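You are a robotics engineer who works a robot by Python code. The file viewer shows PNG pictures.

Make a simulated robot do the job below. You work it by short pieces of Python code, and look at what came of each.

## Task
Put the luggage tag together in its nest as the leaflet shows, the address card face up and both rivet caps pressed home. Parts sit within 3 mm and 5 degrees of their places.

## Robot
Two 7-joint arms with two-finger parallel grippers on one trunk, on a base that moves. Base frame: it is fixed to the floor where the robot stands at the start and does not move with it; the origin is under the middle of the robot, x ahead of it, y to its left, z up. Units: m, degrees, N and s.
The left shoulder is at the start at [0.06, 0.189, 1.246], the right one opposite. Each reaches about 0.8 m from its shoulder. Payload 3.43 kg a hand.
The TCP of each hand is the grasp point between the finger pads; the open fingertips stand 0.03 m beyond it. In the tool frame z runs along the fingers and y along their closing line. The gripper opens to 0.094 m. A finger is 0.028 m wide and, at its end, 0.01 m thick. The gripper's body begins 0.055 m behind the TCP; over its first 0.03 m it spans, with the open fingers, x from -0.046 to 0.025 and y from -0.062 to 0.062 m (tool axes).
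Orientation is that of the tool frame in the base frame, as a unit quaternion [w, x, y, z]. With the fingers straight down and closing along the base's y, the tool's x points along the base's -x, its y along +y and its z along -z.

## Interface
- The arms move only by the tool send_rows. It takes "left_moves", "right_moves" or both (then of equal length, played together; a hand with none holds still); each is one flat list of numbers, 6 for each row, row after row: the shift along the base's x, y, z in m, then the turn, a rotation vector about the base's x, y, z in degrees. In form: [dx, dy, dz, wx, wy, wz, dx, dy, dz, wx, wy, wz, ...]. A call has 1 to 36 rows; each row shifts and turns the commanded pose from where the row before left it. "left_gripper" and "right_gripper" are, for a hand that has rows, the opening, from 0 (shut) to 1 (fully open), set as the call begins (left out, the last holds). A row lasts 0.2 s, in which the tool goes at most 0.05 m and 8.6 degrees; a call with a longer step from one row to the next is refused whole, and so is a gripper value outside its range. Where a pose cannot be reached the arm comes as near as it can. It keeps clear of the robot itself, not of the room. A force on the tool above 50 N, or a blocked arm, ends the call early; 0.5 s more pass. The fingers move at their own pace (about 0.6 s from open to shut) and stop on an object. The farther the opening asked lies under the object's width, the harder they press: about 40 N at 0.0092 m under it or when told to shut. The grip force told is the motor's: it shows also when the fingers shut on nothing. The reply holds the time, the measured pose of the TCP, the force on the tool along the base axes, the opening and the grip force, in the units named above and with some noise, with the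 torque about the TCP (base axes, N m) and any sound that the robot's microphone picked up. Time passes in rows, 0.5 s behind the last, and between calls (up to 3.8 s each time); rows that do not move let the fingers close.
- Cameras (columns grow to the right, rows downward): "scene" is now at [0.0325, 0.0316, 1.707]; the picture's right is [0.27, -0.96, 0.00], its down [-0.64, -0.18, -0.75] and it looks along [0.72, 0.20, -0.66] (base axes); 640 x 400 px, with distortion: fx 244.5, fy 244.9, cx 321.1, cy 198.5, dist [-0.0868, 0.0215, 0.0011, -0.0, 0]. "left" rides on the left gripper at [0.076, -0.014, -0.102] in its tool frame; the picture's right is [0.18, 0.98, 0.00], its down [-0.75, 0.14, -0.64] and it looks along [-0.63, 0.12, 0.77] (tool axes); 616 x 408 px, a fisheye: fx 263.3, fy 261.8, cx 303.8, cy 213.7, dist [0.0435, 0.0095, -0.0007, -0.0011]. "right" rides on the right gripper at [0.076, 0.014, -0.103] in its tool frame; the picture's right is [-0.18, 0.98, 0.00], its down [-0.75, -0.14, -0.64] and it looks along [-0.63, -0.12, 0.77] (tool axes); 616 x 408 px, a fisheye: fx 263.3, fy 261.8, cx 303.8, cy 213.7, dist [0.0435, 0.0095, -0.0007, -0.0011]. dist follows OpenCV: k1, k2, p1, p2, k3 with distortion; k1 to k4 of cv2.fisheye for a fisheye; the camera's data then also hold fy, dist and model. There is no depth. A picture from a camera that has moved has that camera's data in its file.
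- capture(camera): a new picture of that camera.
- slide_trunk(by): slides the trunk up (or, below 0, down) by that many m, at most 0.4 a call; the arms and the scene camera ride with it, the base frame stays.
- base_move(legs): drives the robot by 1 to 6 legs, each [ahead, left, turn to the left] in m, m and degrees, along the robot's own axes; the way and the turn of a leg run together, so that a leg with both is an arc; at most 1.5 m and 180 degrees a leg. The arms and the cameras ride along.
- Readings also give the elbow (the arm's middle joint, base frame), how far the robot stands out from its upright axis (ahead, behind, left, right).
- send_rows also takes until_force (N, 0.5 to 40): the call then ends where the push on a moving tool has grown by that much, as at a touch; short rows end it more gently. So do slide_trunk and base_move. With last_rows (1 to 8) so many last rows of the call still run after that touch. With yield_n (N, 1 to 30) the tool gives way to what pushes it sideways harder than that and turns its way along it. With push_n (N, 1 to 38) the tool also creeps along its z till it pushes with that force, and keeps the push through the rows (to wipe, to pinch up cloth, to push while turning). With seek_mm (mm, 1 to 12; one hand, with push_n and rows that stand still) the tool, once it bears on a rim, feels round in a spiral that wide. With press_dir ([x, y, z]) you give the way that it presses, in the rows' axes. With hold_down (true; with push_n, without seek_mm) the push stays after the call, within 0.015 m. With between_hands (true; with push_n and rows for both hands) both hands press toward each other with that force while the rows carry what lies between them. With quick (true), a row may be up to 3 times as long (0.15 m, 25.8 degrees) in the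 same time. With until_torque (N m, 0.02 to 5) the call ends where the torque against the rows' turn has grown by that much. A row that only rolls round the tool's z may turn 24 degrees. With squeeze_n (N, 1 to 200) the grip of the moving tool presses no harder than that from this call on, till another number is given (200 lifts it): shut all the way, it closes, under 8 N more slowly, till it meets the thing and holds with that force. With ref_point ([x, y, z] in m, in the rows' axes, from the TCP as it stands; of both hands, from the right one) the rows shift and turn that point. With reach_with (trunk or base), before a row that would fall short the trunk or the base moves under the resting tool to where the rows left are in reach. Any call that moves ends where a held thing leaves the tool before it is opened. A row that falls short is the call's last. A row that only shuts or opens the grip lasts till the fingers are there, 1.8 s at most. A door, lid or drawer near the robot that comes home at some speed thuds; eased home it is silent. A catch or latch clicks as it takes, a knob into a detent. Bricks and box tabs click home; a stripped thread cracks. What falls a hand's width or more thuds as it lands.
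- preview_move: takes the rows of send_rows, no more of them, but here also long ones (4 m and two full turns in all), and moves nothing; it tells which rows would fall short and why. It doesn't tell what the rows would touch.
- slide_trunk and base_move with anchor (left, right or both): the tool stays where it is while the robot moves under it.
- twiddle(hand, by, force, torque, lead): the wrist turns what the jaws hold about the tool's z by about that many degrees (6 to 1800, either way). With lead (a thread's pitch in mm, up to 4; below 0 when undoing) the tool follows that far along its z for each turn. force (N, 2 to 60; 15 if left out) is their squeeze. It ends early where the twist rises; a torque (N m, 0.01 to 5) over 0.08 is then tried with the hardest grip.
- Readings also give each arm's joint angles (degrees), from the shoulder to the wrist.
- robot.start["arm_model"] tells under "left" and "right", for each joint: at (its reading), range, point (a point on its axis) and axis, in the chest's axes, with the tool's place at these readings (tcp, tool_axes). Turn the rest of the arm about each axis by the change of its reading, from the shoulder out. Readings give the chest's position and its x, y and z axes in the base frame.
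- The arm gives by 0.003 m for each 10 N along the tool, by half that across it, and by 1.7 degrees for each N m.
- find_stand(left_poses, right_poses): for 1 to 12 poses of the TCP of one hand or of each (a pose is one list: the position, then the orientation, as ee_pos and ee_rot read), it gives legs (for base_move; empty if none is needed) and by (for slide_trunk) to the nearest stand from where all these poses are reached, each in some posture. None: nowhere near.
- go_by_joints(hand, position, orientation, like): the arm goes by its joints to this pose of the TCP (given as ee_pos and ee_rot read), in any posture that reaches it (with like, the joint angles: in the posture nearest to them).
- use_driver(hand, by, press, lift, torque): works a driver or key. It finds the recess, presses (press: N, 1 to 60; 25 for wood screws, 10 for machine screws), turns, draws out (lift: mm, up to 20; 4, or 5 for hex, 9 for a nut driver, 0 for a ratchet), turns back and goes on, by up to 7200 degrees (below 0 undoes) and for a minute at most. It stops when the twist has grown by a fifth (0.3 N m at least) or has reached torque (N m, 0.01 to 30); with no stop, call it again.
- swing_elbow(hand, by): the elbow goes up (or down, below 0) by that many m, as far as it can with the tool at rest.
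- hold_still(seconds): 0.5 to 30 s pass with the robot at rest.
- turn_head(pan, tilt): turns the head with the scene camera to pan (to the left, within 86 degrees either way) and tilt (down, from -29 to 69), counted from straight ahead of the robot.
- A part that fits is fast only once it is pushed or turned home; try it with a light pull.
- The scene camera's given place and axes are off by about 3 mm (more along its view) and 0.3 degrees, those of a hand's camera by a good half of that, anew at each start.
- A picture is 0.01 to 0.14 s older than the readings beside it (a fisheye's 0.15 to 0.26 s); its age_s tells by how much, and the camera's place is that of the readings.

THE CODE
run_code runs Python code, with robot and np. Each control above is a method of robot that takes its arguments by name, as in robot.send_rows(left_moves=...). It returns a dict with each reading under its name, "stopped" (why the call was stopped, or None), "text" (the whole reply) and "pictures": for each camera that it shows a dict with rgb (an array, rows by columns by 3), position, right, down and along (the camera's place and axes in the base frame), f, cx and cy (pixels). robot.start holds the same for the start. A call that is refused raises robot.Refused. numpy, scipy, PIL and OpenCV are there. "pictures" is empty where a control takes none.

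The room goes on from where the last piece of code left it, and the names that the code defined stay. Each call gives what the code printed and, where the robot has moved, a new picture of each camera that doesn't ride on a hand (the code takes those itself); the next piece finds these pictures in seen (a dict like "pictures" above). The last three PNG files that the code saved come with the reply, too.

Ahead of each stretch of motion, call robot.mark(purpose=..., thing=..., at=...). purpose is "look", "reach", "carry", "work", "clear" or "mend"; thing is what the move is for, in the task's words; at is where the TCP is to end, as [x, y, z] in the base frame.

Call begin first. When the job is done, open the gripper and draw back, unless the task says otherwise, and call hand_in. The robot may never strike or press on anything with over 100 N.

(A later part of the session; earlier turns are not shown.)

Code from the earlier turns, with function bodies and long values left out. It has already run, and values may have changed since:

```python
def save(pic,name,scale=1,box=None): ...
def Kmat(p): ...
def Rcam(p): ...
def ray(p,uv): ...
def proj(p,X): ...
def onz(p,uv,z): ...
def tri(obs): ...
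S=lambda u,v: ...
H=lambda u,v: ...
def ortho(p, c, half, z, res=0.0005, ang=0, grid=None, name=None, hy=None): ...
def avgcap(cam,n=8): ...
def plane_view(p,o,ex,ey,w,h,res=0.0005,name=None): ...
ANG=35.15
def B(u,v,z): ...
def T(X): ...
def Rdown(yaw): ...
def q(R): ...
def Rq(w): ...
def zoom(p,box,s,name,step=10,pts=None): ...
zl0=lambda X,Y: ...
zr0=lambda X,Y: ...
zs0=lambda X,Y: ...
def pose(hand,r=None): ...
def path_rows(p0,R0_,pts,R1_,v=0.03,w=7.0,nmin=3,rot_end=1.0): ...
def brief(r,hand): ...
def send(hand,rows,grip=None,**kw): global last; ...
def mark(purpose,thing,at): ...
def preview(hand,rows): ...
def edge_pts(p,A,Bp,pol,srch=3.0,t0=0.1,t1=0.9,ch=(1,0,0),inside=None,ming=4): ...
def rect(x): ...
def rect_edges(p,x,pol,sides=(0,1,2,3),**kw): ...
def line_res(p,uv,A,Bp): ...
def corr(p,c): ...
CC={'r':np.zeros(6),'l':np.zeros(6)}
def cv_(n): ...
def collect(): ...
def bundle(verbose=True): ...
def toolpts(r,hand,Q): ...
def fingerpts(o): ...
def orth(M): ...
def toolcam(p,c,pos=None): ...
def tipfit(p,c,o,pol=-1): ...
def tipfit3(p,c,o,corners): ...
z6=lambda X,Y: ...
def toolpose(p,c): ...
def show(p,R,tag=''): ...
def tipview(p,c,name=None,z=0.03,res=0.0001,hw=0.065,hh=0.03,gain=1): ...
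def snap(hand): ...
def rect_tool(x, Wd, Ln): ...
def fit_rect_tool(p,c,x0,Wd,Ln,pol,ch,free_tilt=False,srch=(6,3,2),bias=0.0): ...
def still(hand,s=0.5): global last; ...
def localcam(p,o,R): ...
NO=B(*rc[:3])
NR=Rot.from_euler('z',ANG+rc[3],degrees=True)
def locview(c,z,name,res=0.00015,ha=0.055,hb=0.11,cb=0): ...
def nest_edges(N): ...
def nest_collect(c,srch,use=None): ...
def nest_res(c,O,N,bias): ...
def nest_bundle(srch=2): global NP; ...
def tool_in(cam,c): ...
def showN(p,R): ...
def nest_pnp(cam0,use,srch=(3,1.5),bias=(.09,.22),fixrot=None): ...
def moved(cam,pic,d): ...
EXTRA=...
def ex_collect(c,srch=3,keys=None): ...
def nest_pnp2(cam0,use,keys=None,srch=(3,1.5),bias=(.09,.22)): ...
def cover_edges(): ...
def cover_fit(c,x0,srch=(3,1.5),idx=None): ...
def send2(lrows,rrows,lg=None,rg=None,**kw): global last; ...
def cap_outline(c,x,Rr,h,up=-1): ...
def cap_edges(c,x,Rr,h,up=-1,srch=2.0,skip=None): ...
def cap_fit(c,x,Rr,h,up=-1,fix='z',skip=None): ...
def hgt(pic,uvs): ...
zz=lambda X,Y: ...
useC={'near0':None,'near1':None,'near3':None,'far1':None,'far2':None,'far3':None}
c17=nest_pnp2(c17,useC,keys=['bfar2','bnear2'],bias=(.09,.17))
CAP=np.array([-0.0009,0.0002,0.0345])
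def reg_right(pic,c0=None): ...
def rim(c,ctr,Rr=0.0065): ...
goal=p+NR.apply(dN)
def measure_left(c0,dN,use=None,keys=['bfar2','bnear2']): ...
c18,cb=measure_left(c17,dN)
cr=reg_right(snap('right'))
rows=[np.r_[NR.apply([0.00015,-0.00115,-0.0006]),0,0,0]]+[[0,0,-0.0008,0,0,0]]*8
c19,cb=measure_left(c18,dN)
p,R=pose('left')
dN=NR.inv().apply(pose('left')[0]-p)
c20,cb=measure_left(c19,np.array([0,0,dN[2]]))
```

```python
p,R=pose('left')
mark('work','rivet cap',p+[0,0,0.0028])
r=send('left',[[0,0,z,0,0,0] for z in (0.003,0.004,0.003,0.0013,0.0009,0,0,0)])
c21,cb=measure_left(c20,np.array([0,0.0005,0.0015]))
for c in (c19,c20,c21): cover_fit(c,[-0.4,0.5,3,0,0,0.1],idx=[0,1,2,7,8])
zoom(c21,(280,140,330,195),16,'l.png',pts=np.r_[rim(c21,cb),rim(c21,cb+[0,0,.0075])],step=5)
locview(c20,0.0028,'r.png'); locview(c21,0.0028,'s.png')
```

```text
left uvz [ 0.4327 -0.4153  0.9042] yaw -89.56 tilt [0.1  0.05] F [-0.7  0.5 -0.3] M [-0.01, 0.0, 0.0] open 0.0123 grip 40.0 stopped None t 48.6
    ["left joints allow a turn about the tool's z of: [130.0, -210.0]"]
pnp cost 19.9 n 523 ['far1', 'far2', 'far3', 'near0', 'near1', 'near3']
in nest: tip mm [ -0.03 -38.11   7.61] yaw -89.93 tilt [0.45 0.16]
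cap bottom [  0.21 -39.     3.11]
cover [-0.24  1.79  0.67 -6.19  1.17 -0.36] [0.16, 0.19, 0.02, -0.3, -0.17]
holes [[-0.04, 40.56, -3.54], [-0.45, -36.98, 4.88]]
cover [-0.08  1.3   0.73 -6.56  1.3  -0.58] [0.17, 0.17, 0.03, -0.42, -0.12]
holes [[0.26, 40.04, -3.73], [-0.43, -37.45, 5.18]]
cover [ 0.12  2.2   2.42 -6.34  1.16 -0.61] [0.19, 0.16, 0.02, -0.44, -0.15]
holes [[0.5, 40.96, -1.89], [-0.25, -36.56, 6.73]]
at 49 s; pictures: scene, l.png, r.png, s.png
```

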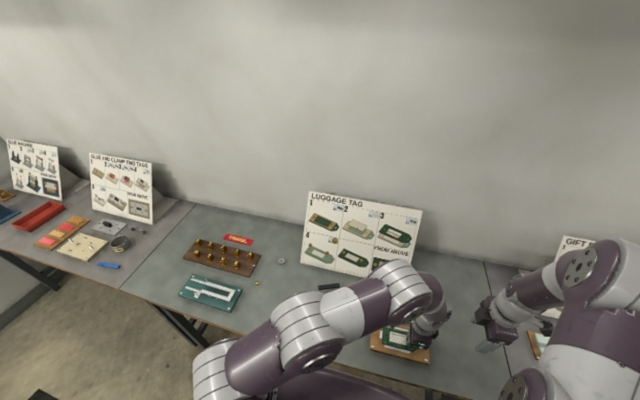

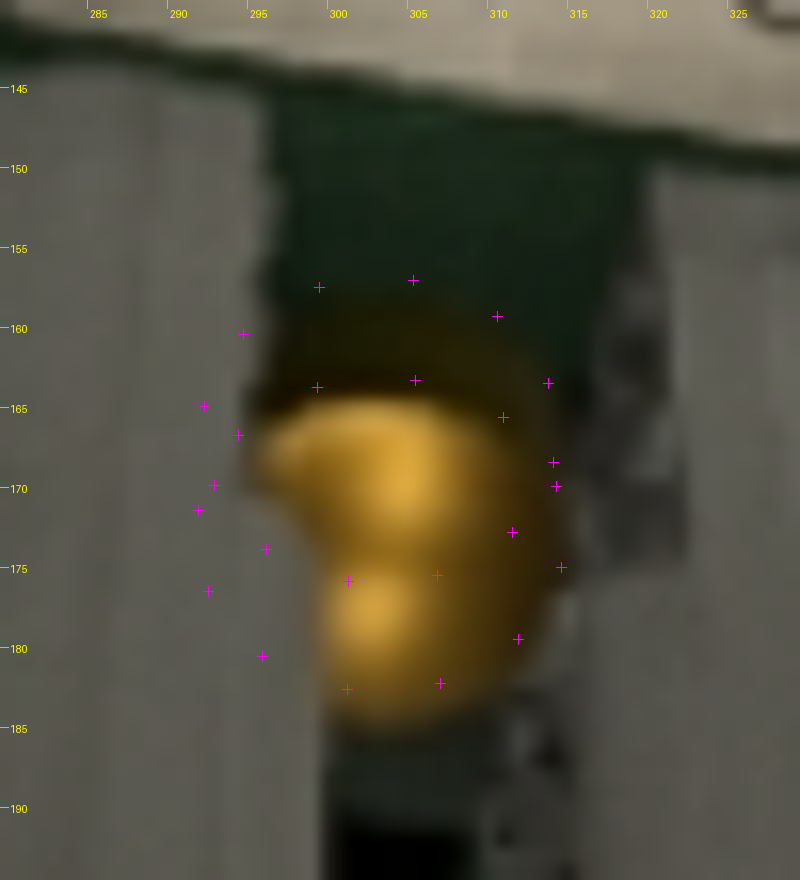

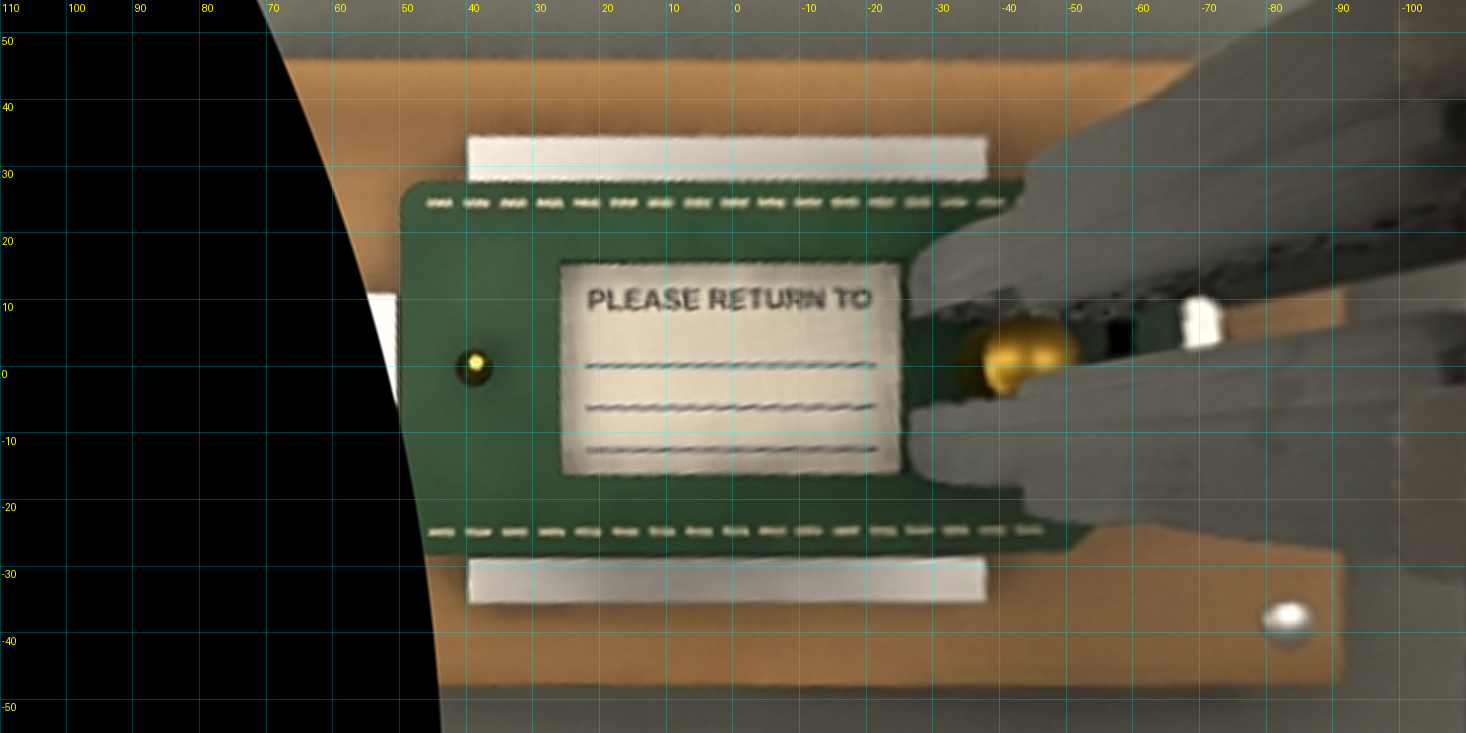

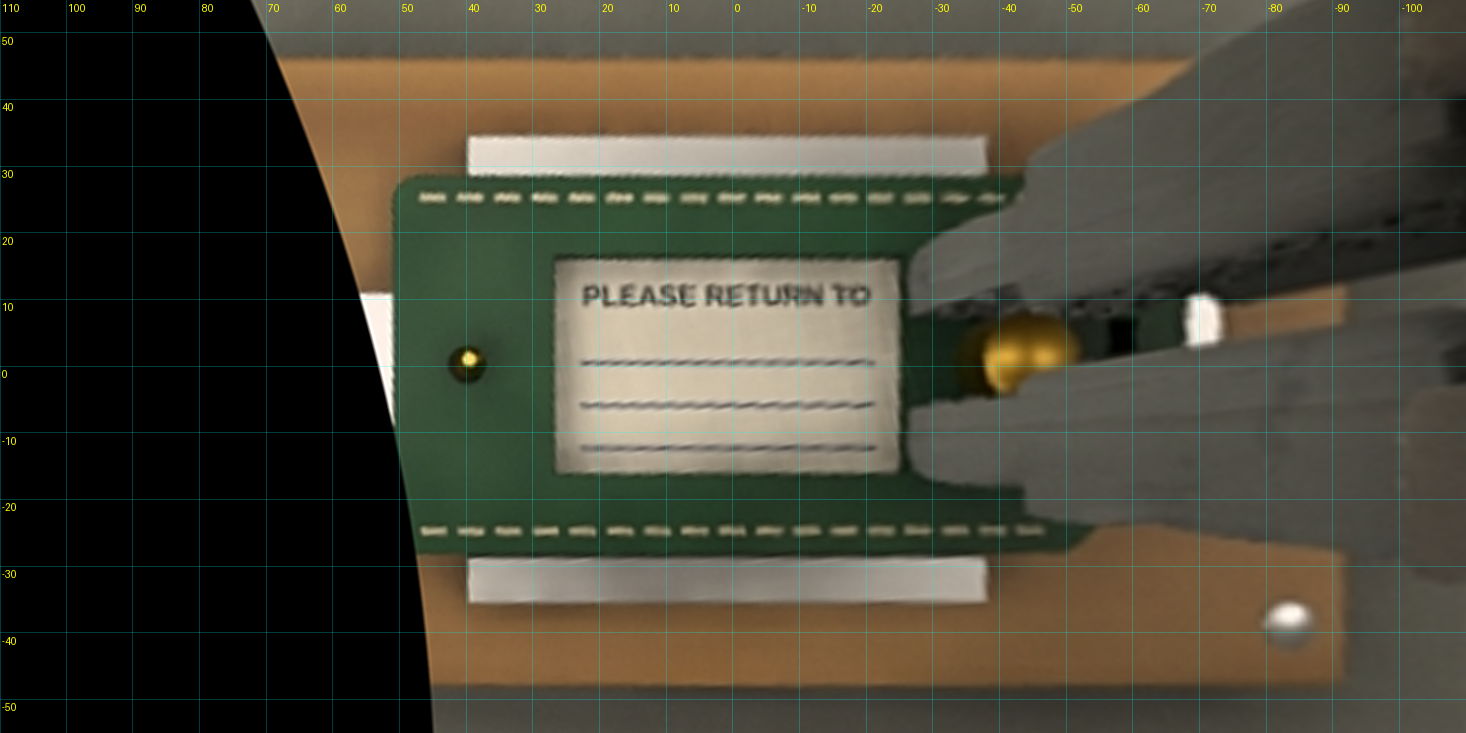

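```python
p,R=pose('left')
mark('work','rivet cap',p+[0,0,-0.002])
r=send('left',[np.r_[NR.apply([-0.0001,-0.0002,-0.001]),0,0,0]]*2)
mark('clear','rivet cap',pose('left')[0])
r=send('left',np.zeros((1,6)),grip=0.034/0.094)
p,R=pose('left'); goal=B(0.4997,0.1538,0.9020)
rows=np.r_[path_rows(p,R,[p+[0,0,0.08],goal+[0,0,0.08],goal],Rdown(ANG-30),v=0.046),np.zeros((3,6))]
if r['left_opening']>0.025:
    mark('reach','second rivet cap',goal)
    r=send('left',rows)
    L22=snap('left'); R22=snap('right'); show(*toolpose(L22,'l'))
    save(L22,'l.png',2); zoom(L22,(275,130,335,190),14,'s.png'); zoom(R22,(260,130,390,260),7,'r.png')
```

```text
left uvz [ 0.4333 -0.4157  0.9038] yaw -89.56 tilt [0.1  0.05] F [-0.3  0.8  0.4] M [0.02, -0.05, 0.0] open 0.0123 grip 40.0 stopped None t 49.3
    ["left joints allow a turn about the tool's z of: [130.0, -210.0]"]
left uvz [ 0.4332 -0.4161  0.9037] yaw -89.56 tilt [-0.05  0.1 ] F [ 0.5 -1.   2.6] M [-0.02, 0.07, 0.02] open 0.0336 grip 0.0 stopped None t 49.8
    ["left joints allow a turn about the tool's z of: [130.0, -210.0]"]
left uvz [0.4982 0.1532 0.902 ] yaw -30.34 tilt [-0.03  0.16] F [-0.  -0.2 -0.6] M [0.01, -0.02, -0.01] open 0.0341 grip 0.1 stopped None t 54.7
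    ["left joints allow a turn about the tool's z of: [110.0, -230.0]"]
 tcp [0.4956 0.1532 0.904 ] tip [0.4956 0.1533 0.874 ] yaw -30.41 tilt [0.04 0.07]
at 55 s; pictures: scene, l.png, s.png, r.png
```

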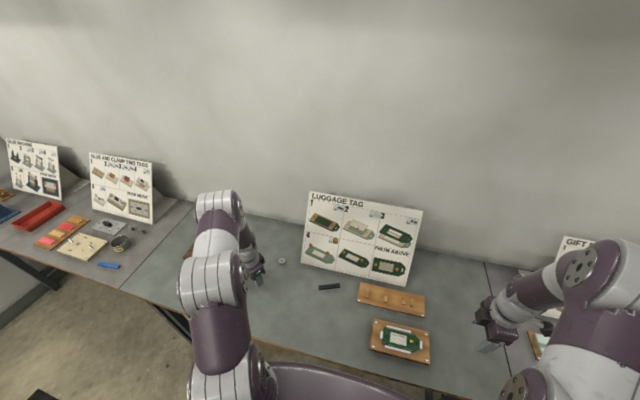

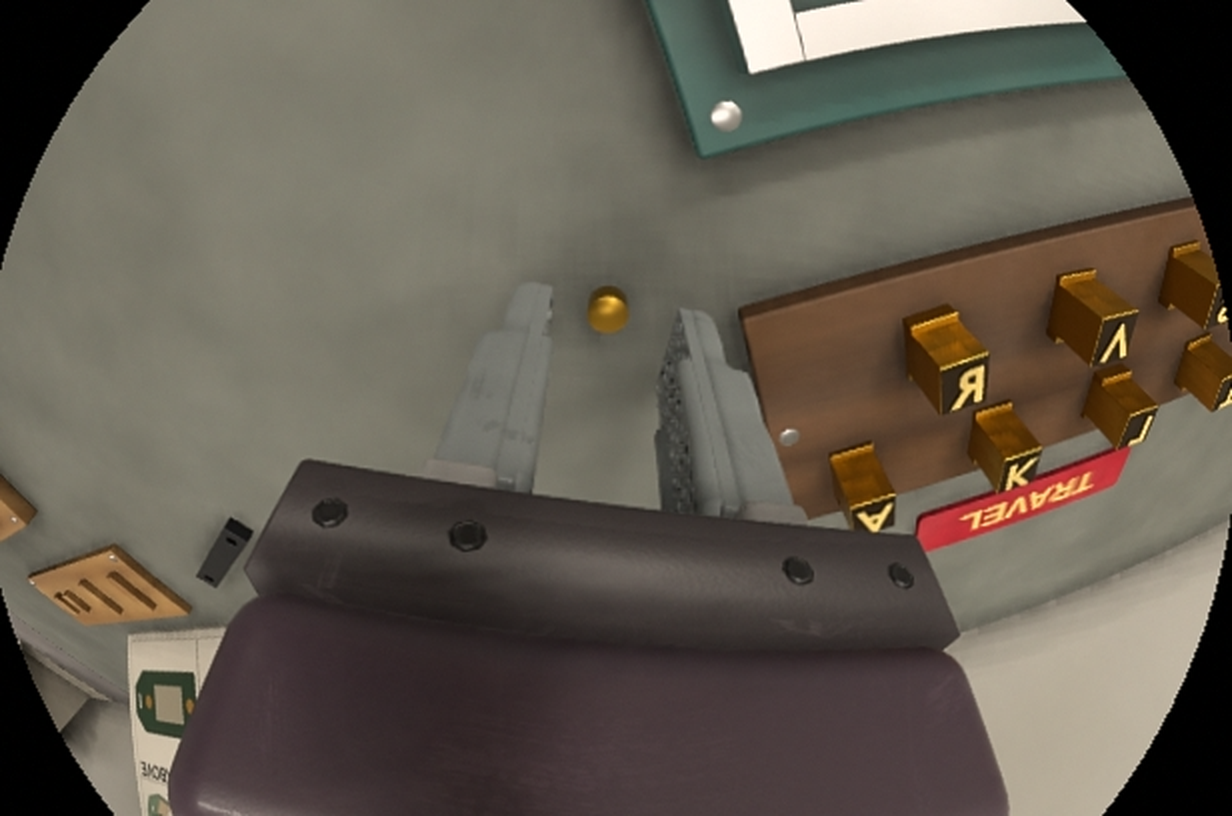

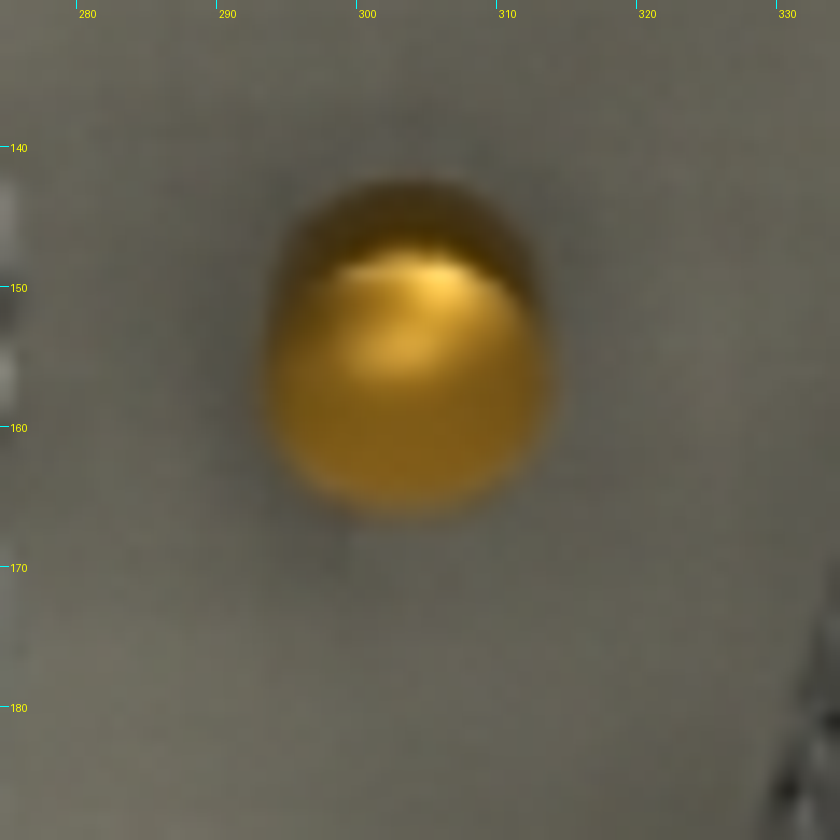

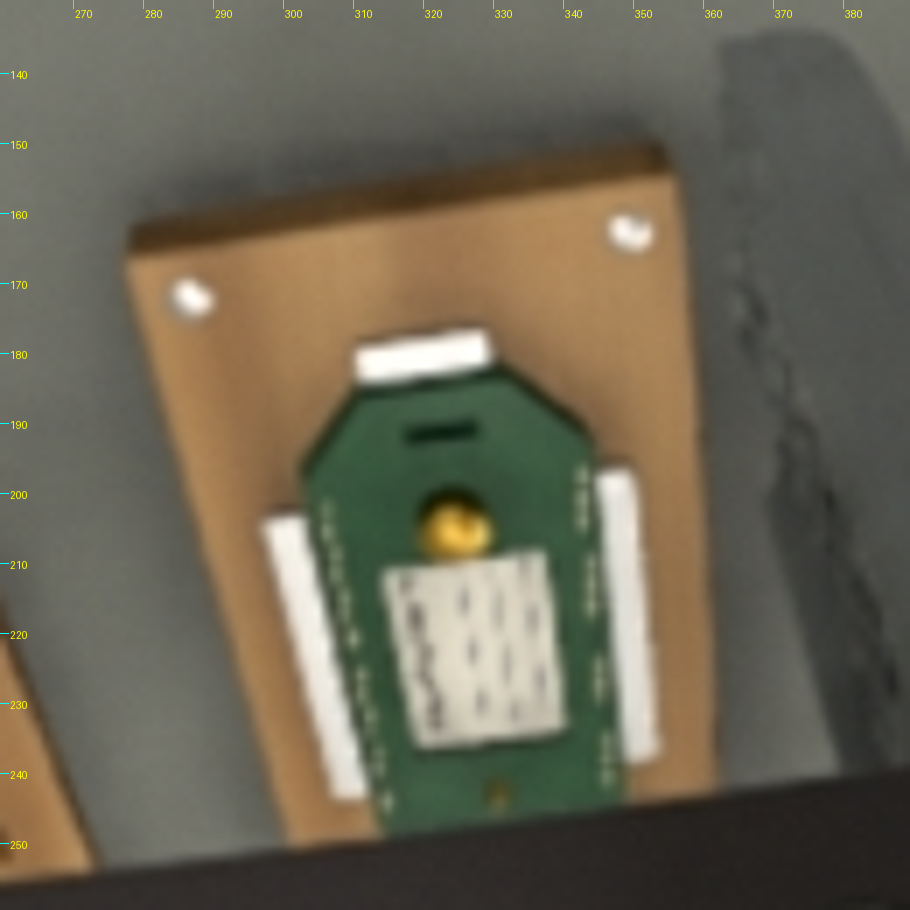

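```python
tc=toolcam(L22,'l'); y=cap_fit(tc,onz(tc,(303.7,157),0.0465)[0],0.0064,0.007)
print('board corner/edge in tool',onz(tc,[H(738,311),H(765,420)],0.044))
p,R=pose('left'); goal=p+R.apply([y[0],y[1]-0.0002,0.0193])
mark('reach','second rivet cap',goal)
r=send('left',np.r_[path_rows(p,R,[goal+[0,0,0.01],goal],R,v=0.009),np.zeros((3,6))])
L23=snap('left'); show(*toolpose(L23,'l'))
tc=toolcam(L23,'l'); y=cap_fit(tc,np.array([0,0,0.027]),0.0064,0.007)
zoom(L23,(275,140,335,200),14,'s.png',pts=proj(tc,[o[0] for o in cap_outline(tc,y[:3],y[3],y[4])])); save(L23,'l.png',2)
```

```text
cap top centre, R, h (mm) [-0.53  0.23 46.5   6.3   7.84] rms 0.26 n 48
board corner/edge in tool [[ 0.01    0.0394  0.044 ]
 [-0.0299  0.0638  0.044 ]]
left uvz [0.4991 0.1534 0.8824] yaw -30.34 tilt [-0.03  0.16] F [ 0.2 -0.1  0. ] M [-0.01, -0.03, -0.04] open 0.0341 grip 0.1 stopped None t 56.0
    ["left joints allow a turn about the tool's z of: [110.0, -230.0]"]
 tcp [0.4972 0.1522 0.8864] tip [0.4972 0.1522 0.8564] yaw -30.40 tilt [0.03 0.05]
cap top centre, R, h (mm) [ 0.87  0.54 27.    6.22  7.1 ] rms 0.38 n 48
at 56 s; pictures: scene, s.png, l.png
```

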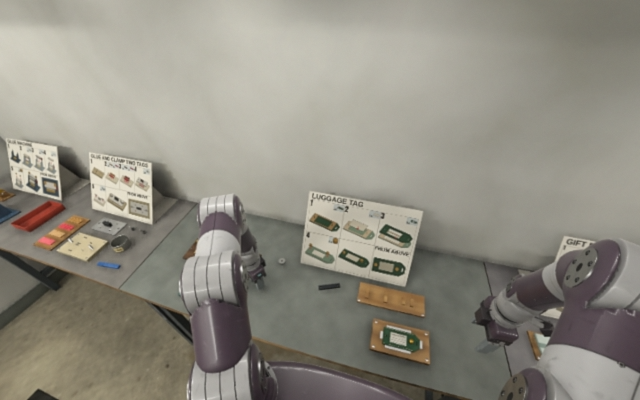

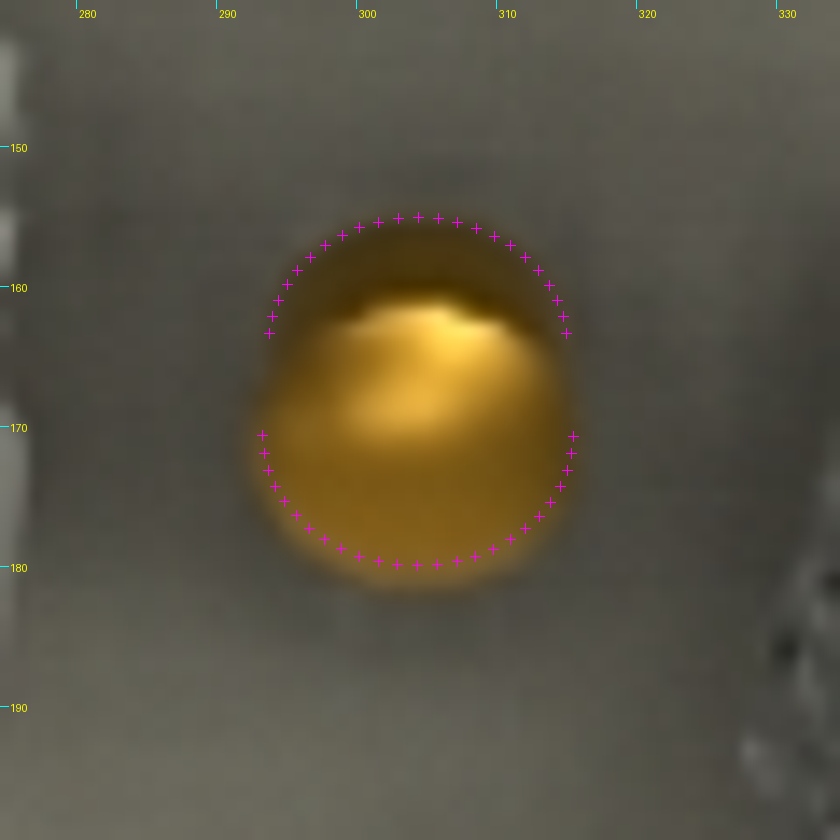

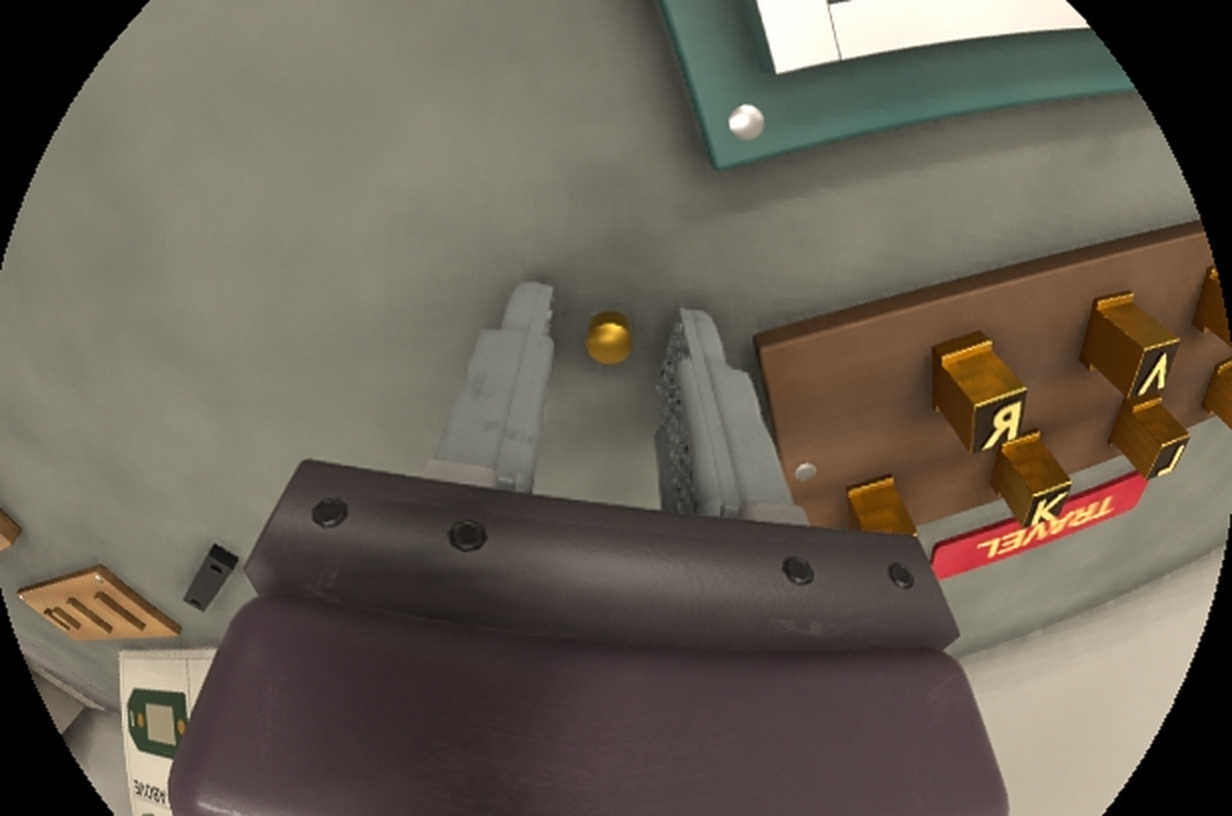

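```python
p,R=pose('left'); d=R.apply([0,0.0003,0.0004])
mark('reach','second rivet cap',p+d)
r=send('left',[np.r_[d,0,0,0]]+[np.zeros(6)]*2,grip=0.0)
if 0.010<r['left_opening']<0.014:
    p,R=pose('left'); goal=B(0.4315,-0.3373,0.9160)
    rows=np.r_[path_rows(p,R,[p+[0,0,0.09],goal+[0,0,0.07],goal],Rdown(ANG-90+0.38),v=0.046),np.zeros((4,6))]
    mark('carry','second rivet cap',goal)
    r=send('left',rows)
    L24=snap('left'); R24=snap('right'); show(*toolpose(L24,'l'))
    c24=localcam(corr(L24,CC['l']),NO,NR); locview(c24,0,'s.png')
    tipview(L24,'l','l.png',z=0.027,res=0.00005,hw=0.02,hh=0.02); zoom(R24,(280,170,380,260),9,'r.png')
```

```text
left uvz [0.4991 0.1534 0.8824] yaw -30.34 tilt [-0.03  0.16] F [ 0.1 -0.2 -0.2] M [-0.02, -0.01, 0.01] open 0.0119 grip 40.3 stopped None t 57.0
    ["left joints allow a turn about the tool's z of: [110.0, -230.0]"]
left uvz [ 0.433  -0.3362  0.9158] yaw -89.41 tilt [ 0.01 -0.26] F [-0.3 -0.6 -1.3] M [0.01, -0.01, -0.01] open 0.0119 grip 40.4 stopped None t 61.9
    ["left joints allow a turn about the tool's z of: [120.0, -210.0]"]
 tcp [ 0.4312 -0.334   0.9191] tip [ 0.4312 -0.3342  0.8891] yaw -89.35 tilt [-0.06 -0.21]
at 62 s; pictures: scene, s.png, l.png, r.png
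```

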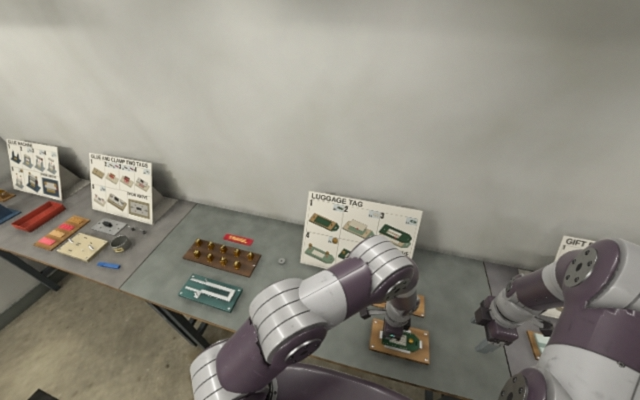

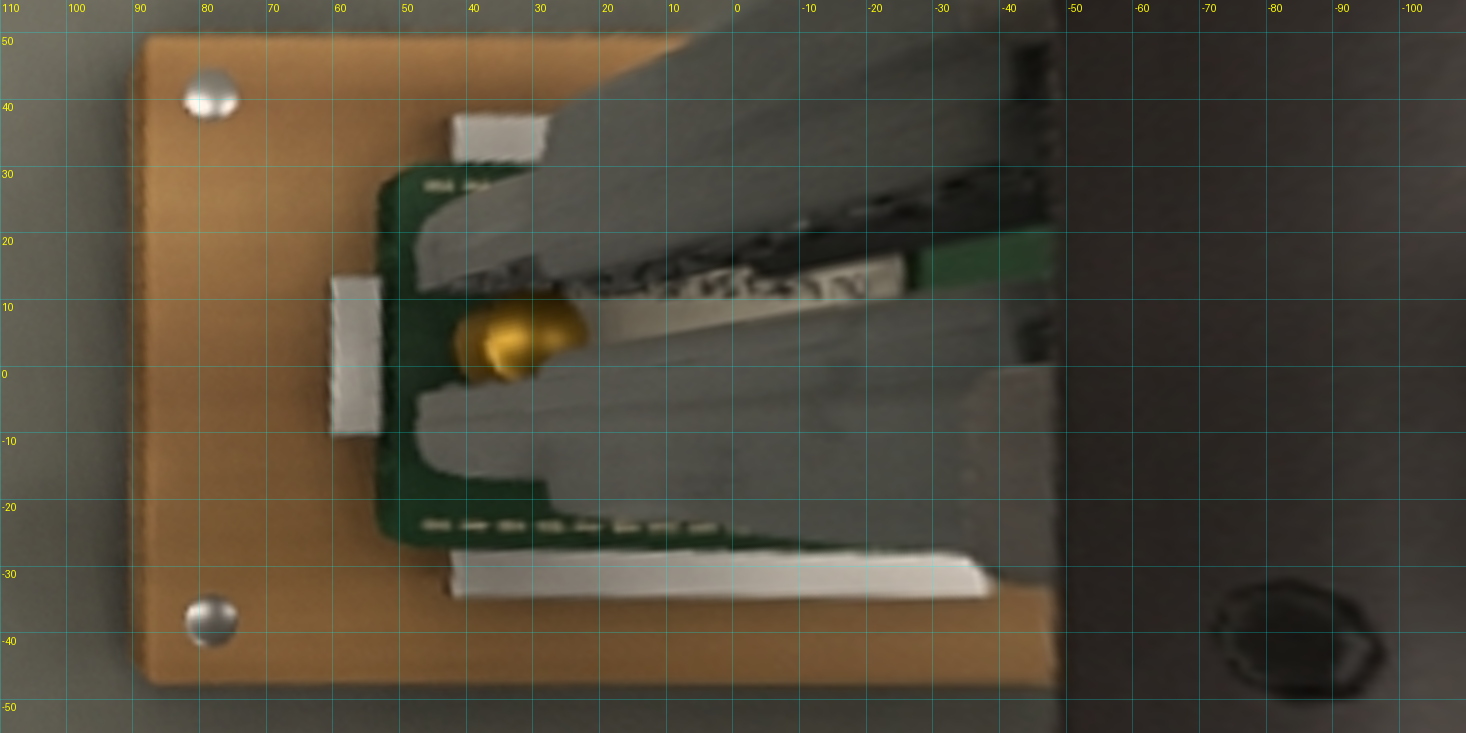

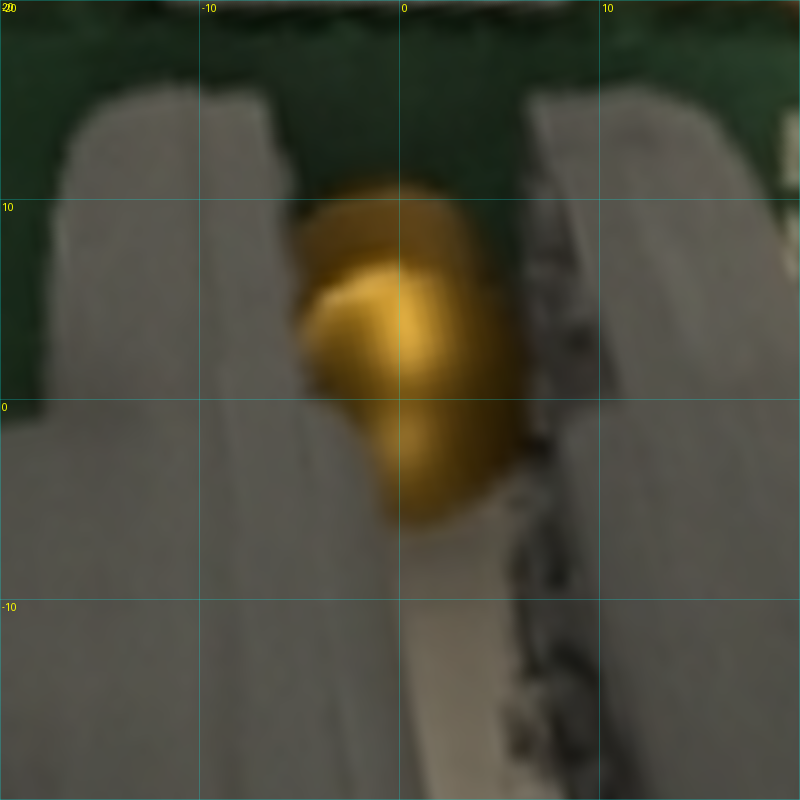

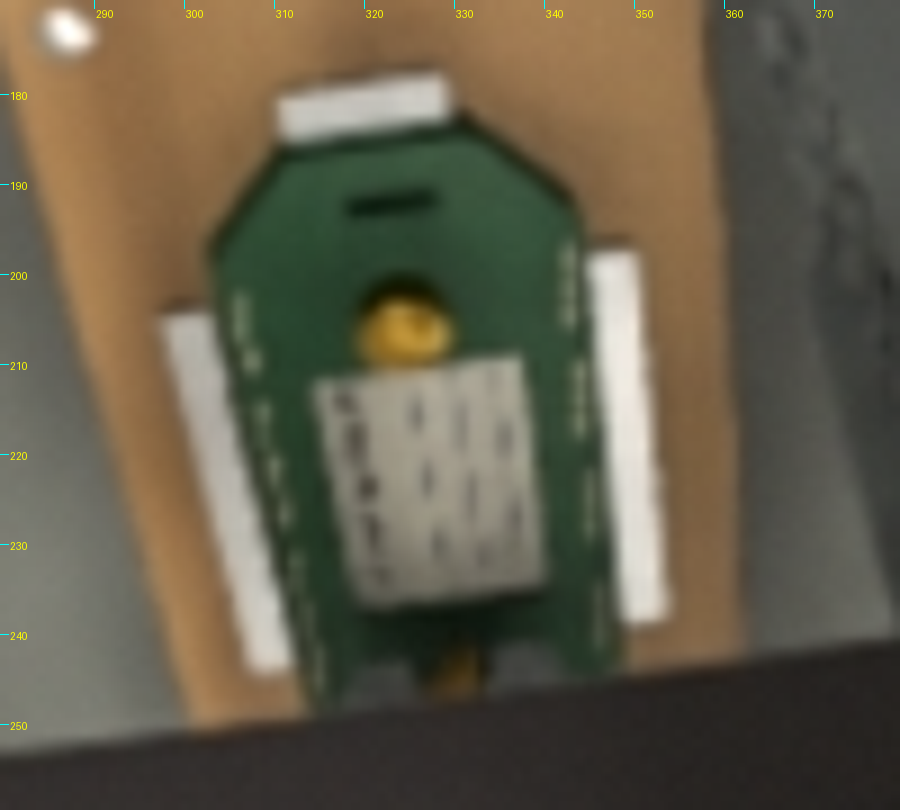

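```python
CAP=np.array([-0.0001,0.00015,0.0352])
useD={'near0':(.05,.85),'near2':(.3,.95),'near3':None,'far0':(.03,.13),'far2':(.87,.97),'far3':None,'left0':None,'left1':None,'left2':None,'left3':None}
del useD['far0']
EXTRA['bfar3']=([49.35,80,-4.5],[49.35,15,-4.5],1,(1,0,-1)); EXTRA['bnear3']=([-49.55,80,-4.5],[-49.55,-40,-4.5],1,(1,0,-1))
KD=['bfar3','bnear3']
c24,cb=measure_left(localcam(corr(L24,CC['l']),NO,NR),np.array([-0.0016,-0.0022,0]),useD,KD)
cr=reg_right(R24)
zoom(cr,(313,228,347,254),26,'r.png',pts=np.r_[rim(cr,cb)],step=5)
zoom(c24,(280,140,330,195),16,'l.png',pts=np.r_[rim(c24,cb),rim(c24,cb+[0,0,.0075])],step=5)
locview(c24,-0.00075,'s.png')
```

```text
pnp cost 64.7 n 444 ['far2', 'far3', 'left0', 'left1', 'left2', 'left3', 'near0', 'near2', 'near3']
in nest: tip mm [-0.06 39.86 17.5 ] yaw -89.57 tilt [ 0.03 -0.51]
cap bottom [ 0.1  39.71 12.3 ]
right reg 18.686720471771373 [-0.047  -0.0419 -0.0171  0.3059 -0.2313  0.1986]
at 62 s; pictures: r.png, l.png, s.png
```

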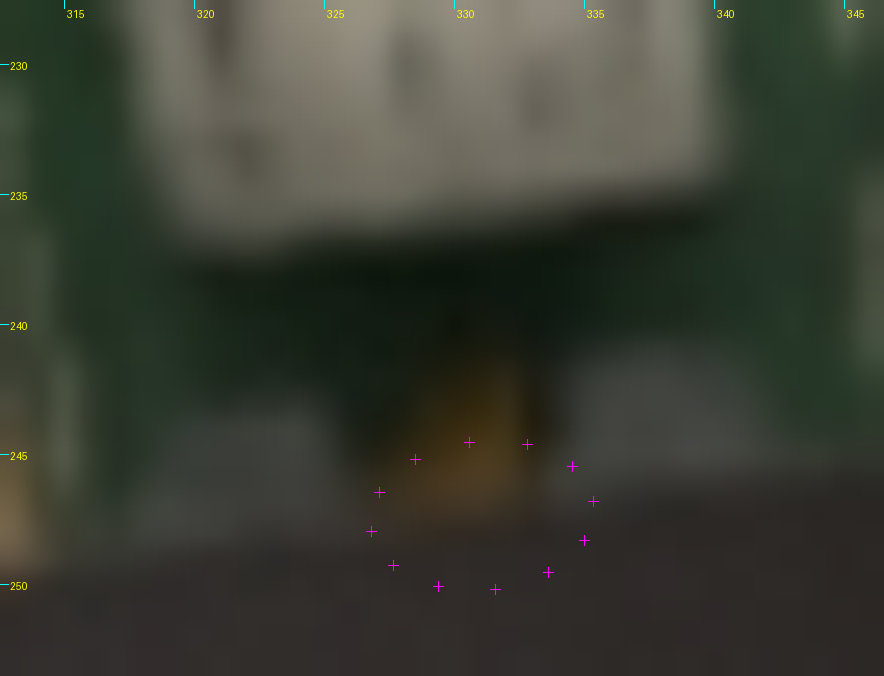

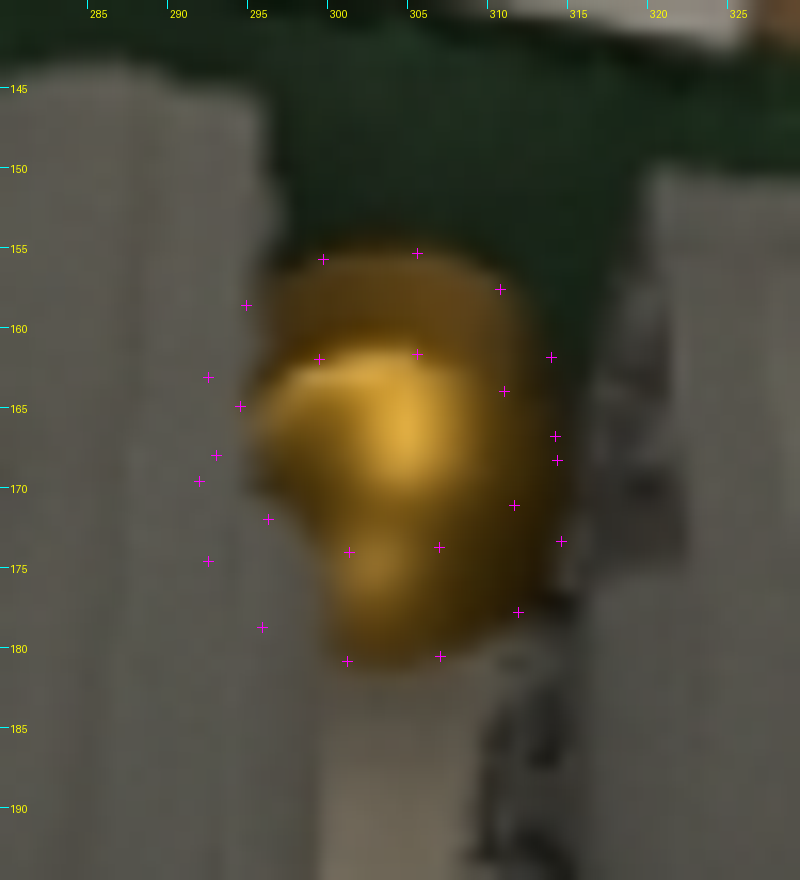

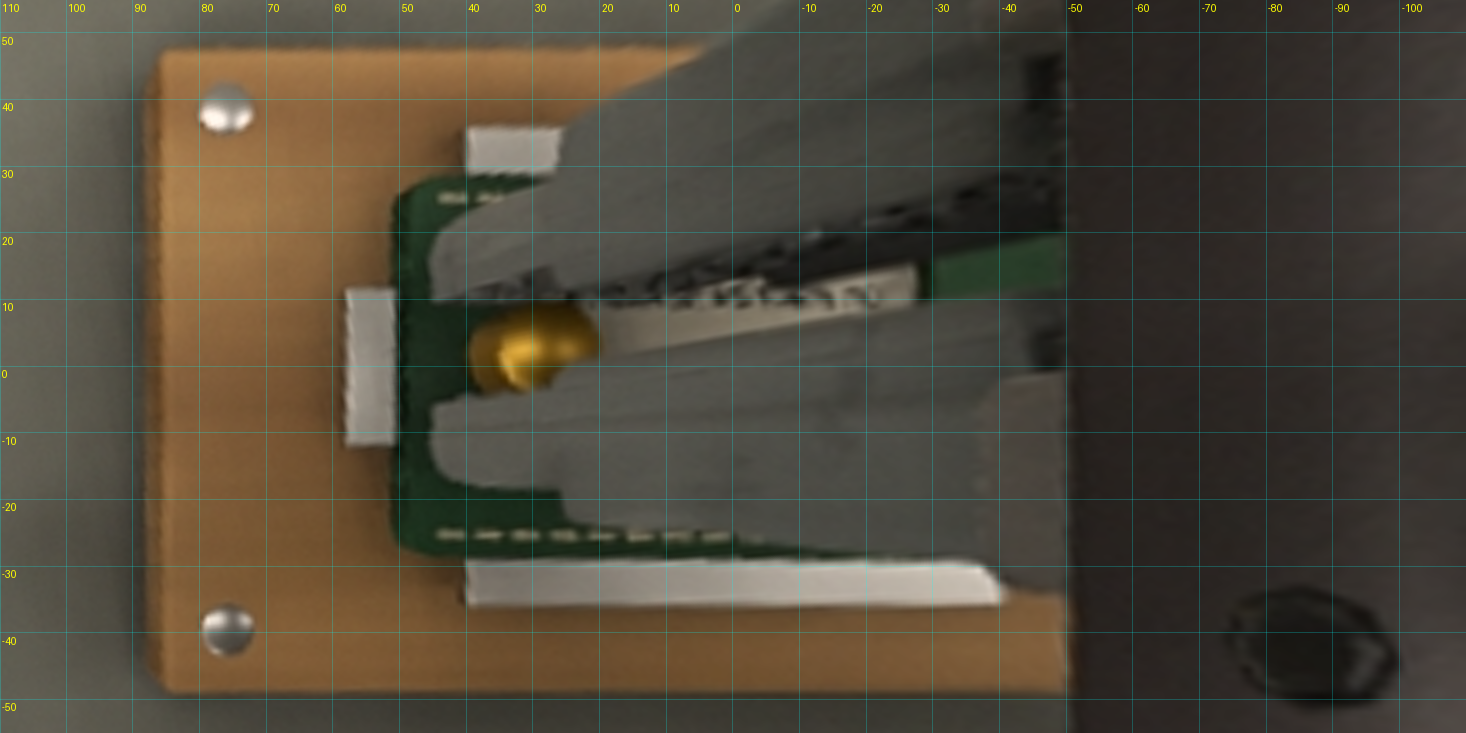

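```python
def blob(c,a,b,z,ha=0.002,hb=0.0028):
    res=0.00005
    for it in range(4):
        I=np.array(plane_view(c,np.array([a-ha,b+hb,z]),np.array([0,-1.,0]),np.array([1.,0,0]),2*hb,2*ha,res)).astype(float)@[.3,.6,.1]
        w=np.clip(I-(np.percentile(I,20)+I.max())/2,0,None); r_,c_=np.indices(I.shape)
        a,b=a+ha-((w*r_).sum()/w.sum()+.5)*res,b+hb-((w*c_).sum()/w.sum()+.5)*res
    return np.array([a,b])*1e3
for nm,c in [('c17',c17),('c19',c19),('c20',c20),('c24',c24)]:
    st=[blob(c,-0.0248,b,0.003) for b in (0.0441,0.0385,0.033,0.0274)]
    print(nm,np.mean(st,0).round(2),blob(c,0.0246,0.0443,0.003).round(2),'post',blob(c,0,0.039,0.0075).round(2) if nm!='c24' else '')
```

```text
c17 [-25.06  36.45] [24.28 44.73] post [-0.   39.22]
c19 [-24.94  36.32] [24.34 44.86] post [ 0.08 39.19]
c20 [-24.8   35.49] [24.49 43.93] post [ 0.05 38.49]
c24 [-24.97  35.91] [24.3  43.98] post
at 62 s; pictures: none, as the robot has not moved
```

```python
dN=np.array([-0.0001,-0.0009,-0.003])
p,R=pose('left'); goal=p+NR.apply(dN)
mark('carry','second rivet cap',goal)
r=send('left',np.r_[path_rows(p,R,[goal+[0,0,0.001],goal],R,v=0.006,nmin=2),np.zeros((3,6))])
c25,cb=measure_left(c24,dN,useD,KD)
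e=np.array([0,0.03875])-cb[:2]; print(e*1e3)
if np.linalg.norm(e)<0.0016:
    p,R=pose('left')
    rows=[np.r_[NR.apply([e[0]*.9,e[1]*.9,-0.0006]),0,0,0]]+[[0,0,-0.0008,0,0,0]]*8
    mark('carry','second rivet cap',p+np.array(rows)[:,:3].sum(0))
    r=send('left',rows,until_force=5)
    c26,cb=measure_left(c25,np.array([e[0],e[1],-0.0048]),useD,KD)
    zoom(c26,(280,140,330,195),16,'l.png',pts=np.r_[rim(c26,cb),rim(c26,cb+[0,0,.0075])],step=5)
```

```text
left uvz [ 0.4306 -0.3368  0.9129] yaw -89.41 tilt [ 0.05 -0.1 ] F [-0.4  0.1  0.7] M [-0.01, -0.02, 0.02] open 0.0119 grip 40.2 stopped None t 63.0
    ["left joints allow a turn about the tool's z of: [120.0, -210.0]"]
pnp cost 66.1 n 451 ['far2', 'far3', 'left0', 'left1', 'left2', 'left3', 'near0', 'near2', 'near3']
in nest: tip mm [-0.46 39.1  14.05] yaw -89.69 tilt [ 0.04 -0.35]
cap bottom [-0.3  38.96  8.85]
[ 0.3026 -0.2144]
left uvz [ 0.4311 -0.3389  0.9071] yaw -89.41 tilt [ 0.05 -0.1 ] F [-0.8  0.1  0.5] M [0.02, 0.02, 0.01] open 0.0119 grip 40.2 stopped stopped in row 9 (left hand): the force on the tool changed by as much as was asked; the commanded pose now lies on the row's line, as far along as the tool got t 65.6
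    ["left joints allow a turn about the tool's z of: [120.0, -210.0]", "stopped in row 9 (left hand): the force on the tool changed by as much as was asked; the commanded pose now lies on the row's line, as far along as the tool got"]
pnp cost 47.1 n 457 ['far2', 'far3', 'left0', 'left1', 'left2', 'left3', 'near0', 'near2', 'near3']
in nest: tip mm [-0.5  39.37  9.65] yaw -89.61 tilt [ 0.19 -0.26]
cap bottom [-0.34 39.25  4.45]
at 66 s; pictures: scene, l.png
```

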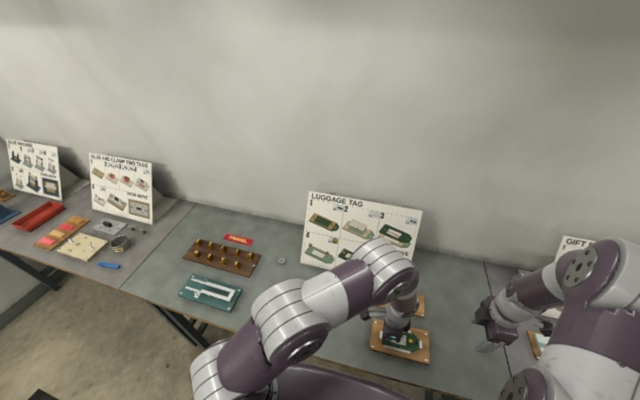

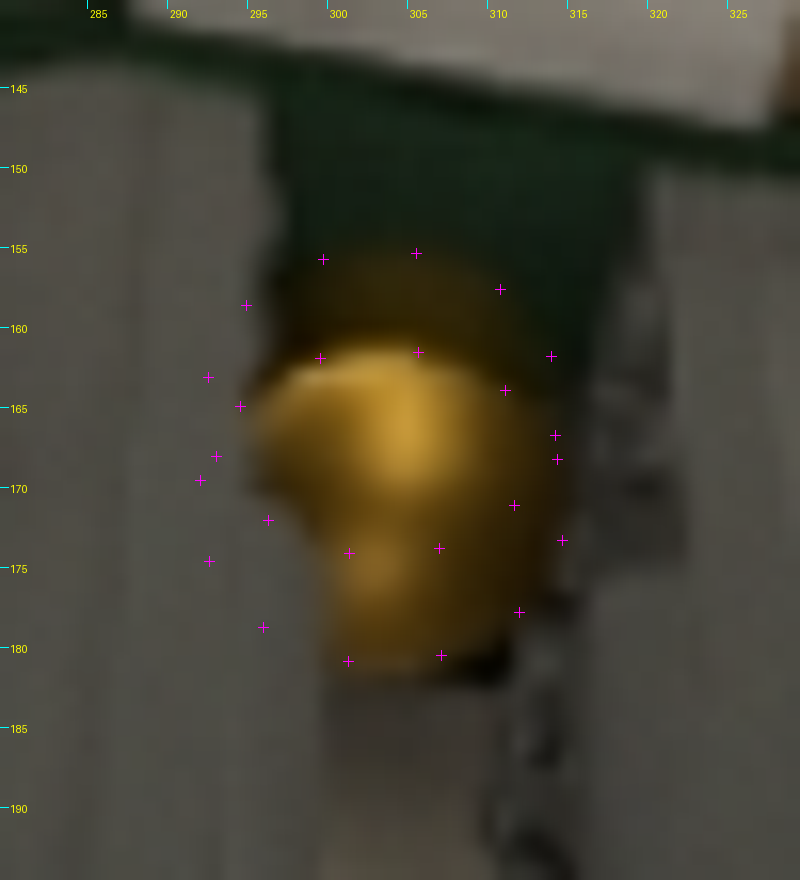

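```python
p,R=pose('left')
mark('work','second rivet cap',p+[0,0,-0.003])
r=send('left',[[0,0,-0.0015,0,0,0]]*9+[np.zeros(6)]*2,until_force=30)
c27,cb=measure_left(c26,np.array([0,-0.0005,-0.003]),useD,KD)
zoom(c27,(280,140,330,195),16,'l.png',pts=np.r_[rim(c27,cb),rim(c27,cb+[0,0,.0075])],step=5)
R27=snap('right')
```

```text
left uvz [ 0.4325 -0.3377  0.9022] yaw -89.41 tilt [ 0.16 -0.3 ] F [-0.9  2.  26.5] M [0.03, 0.12, -0.05] open 0.012 grip 40.1 stopped None t 68.0
    ["left joints allow a turn about the tool's z of: [120.0, -210.0]", 'heard: snap']
pnp cost 63.6 n 464 ['far2', 'far3', 'left0', 'left1', 'left2', 'left3', 'near0', 'near2', 'near3']
in nest: tip mm [-0.02 38.66  6.03] yaw -89.71 tilt [ 0.22 -0.46]
cap bottom [ 0.15 38.51  0.83]
at 68 s; pictures: scene, l.png
```

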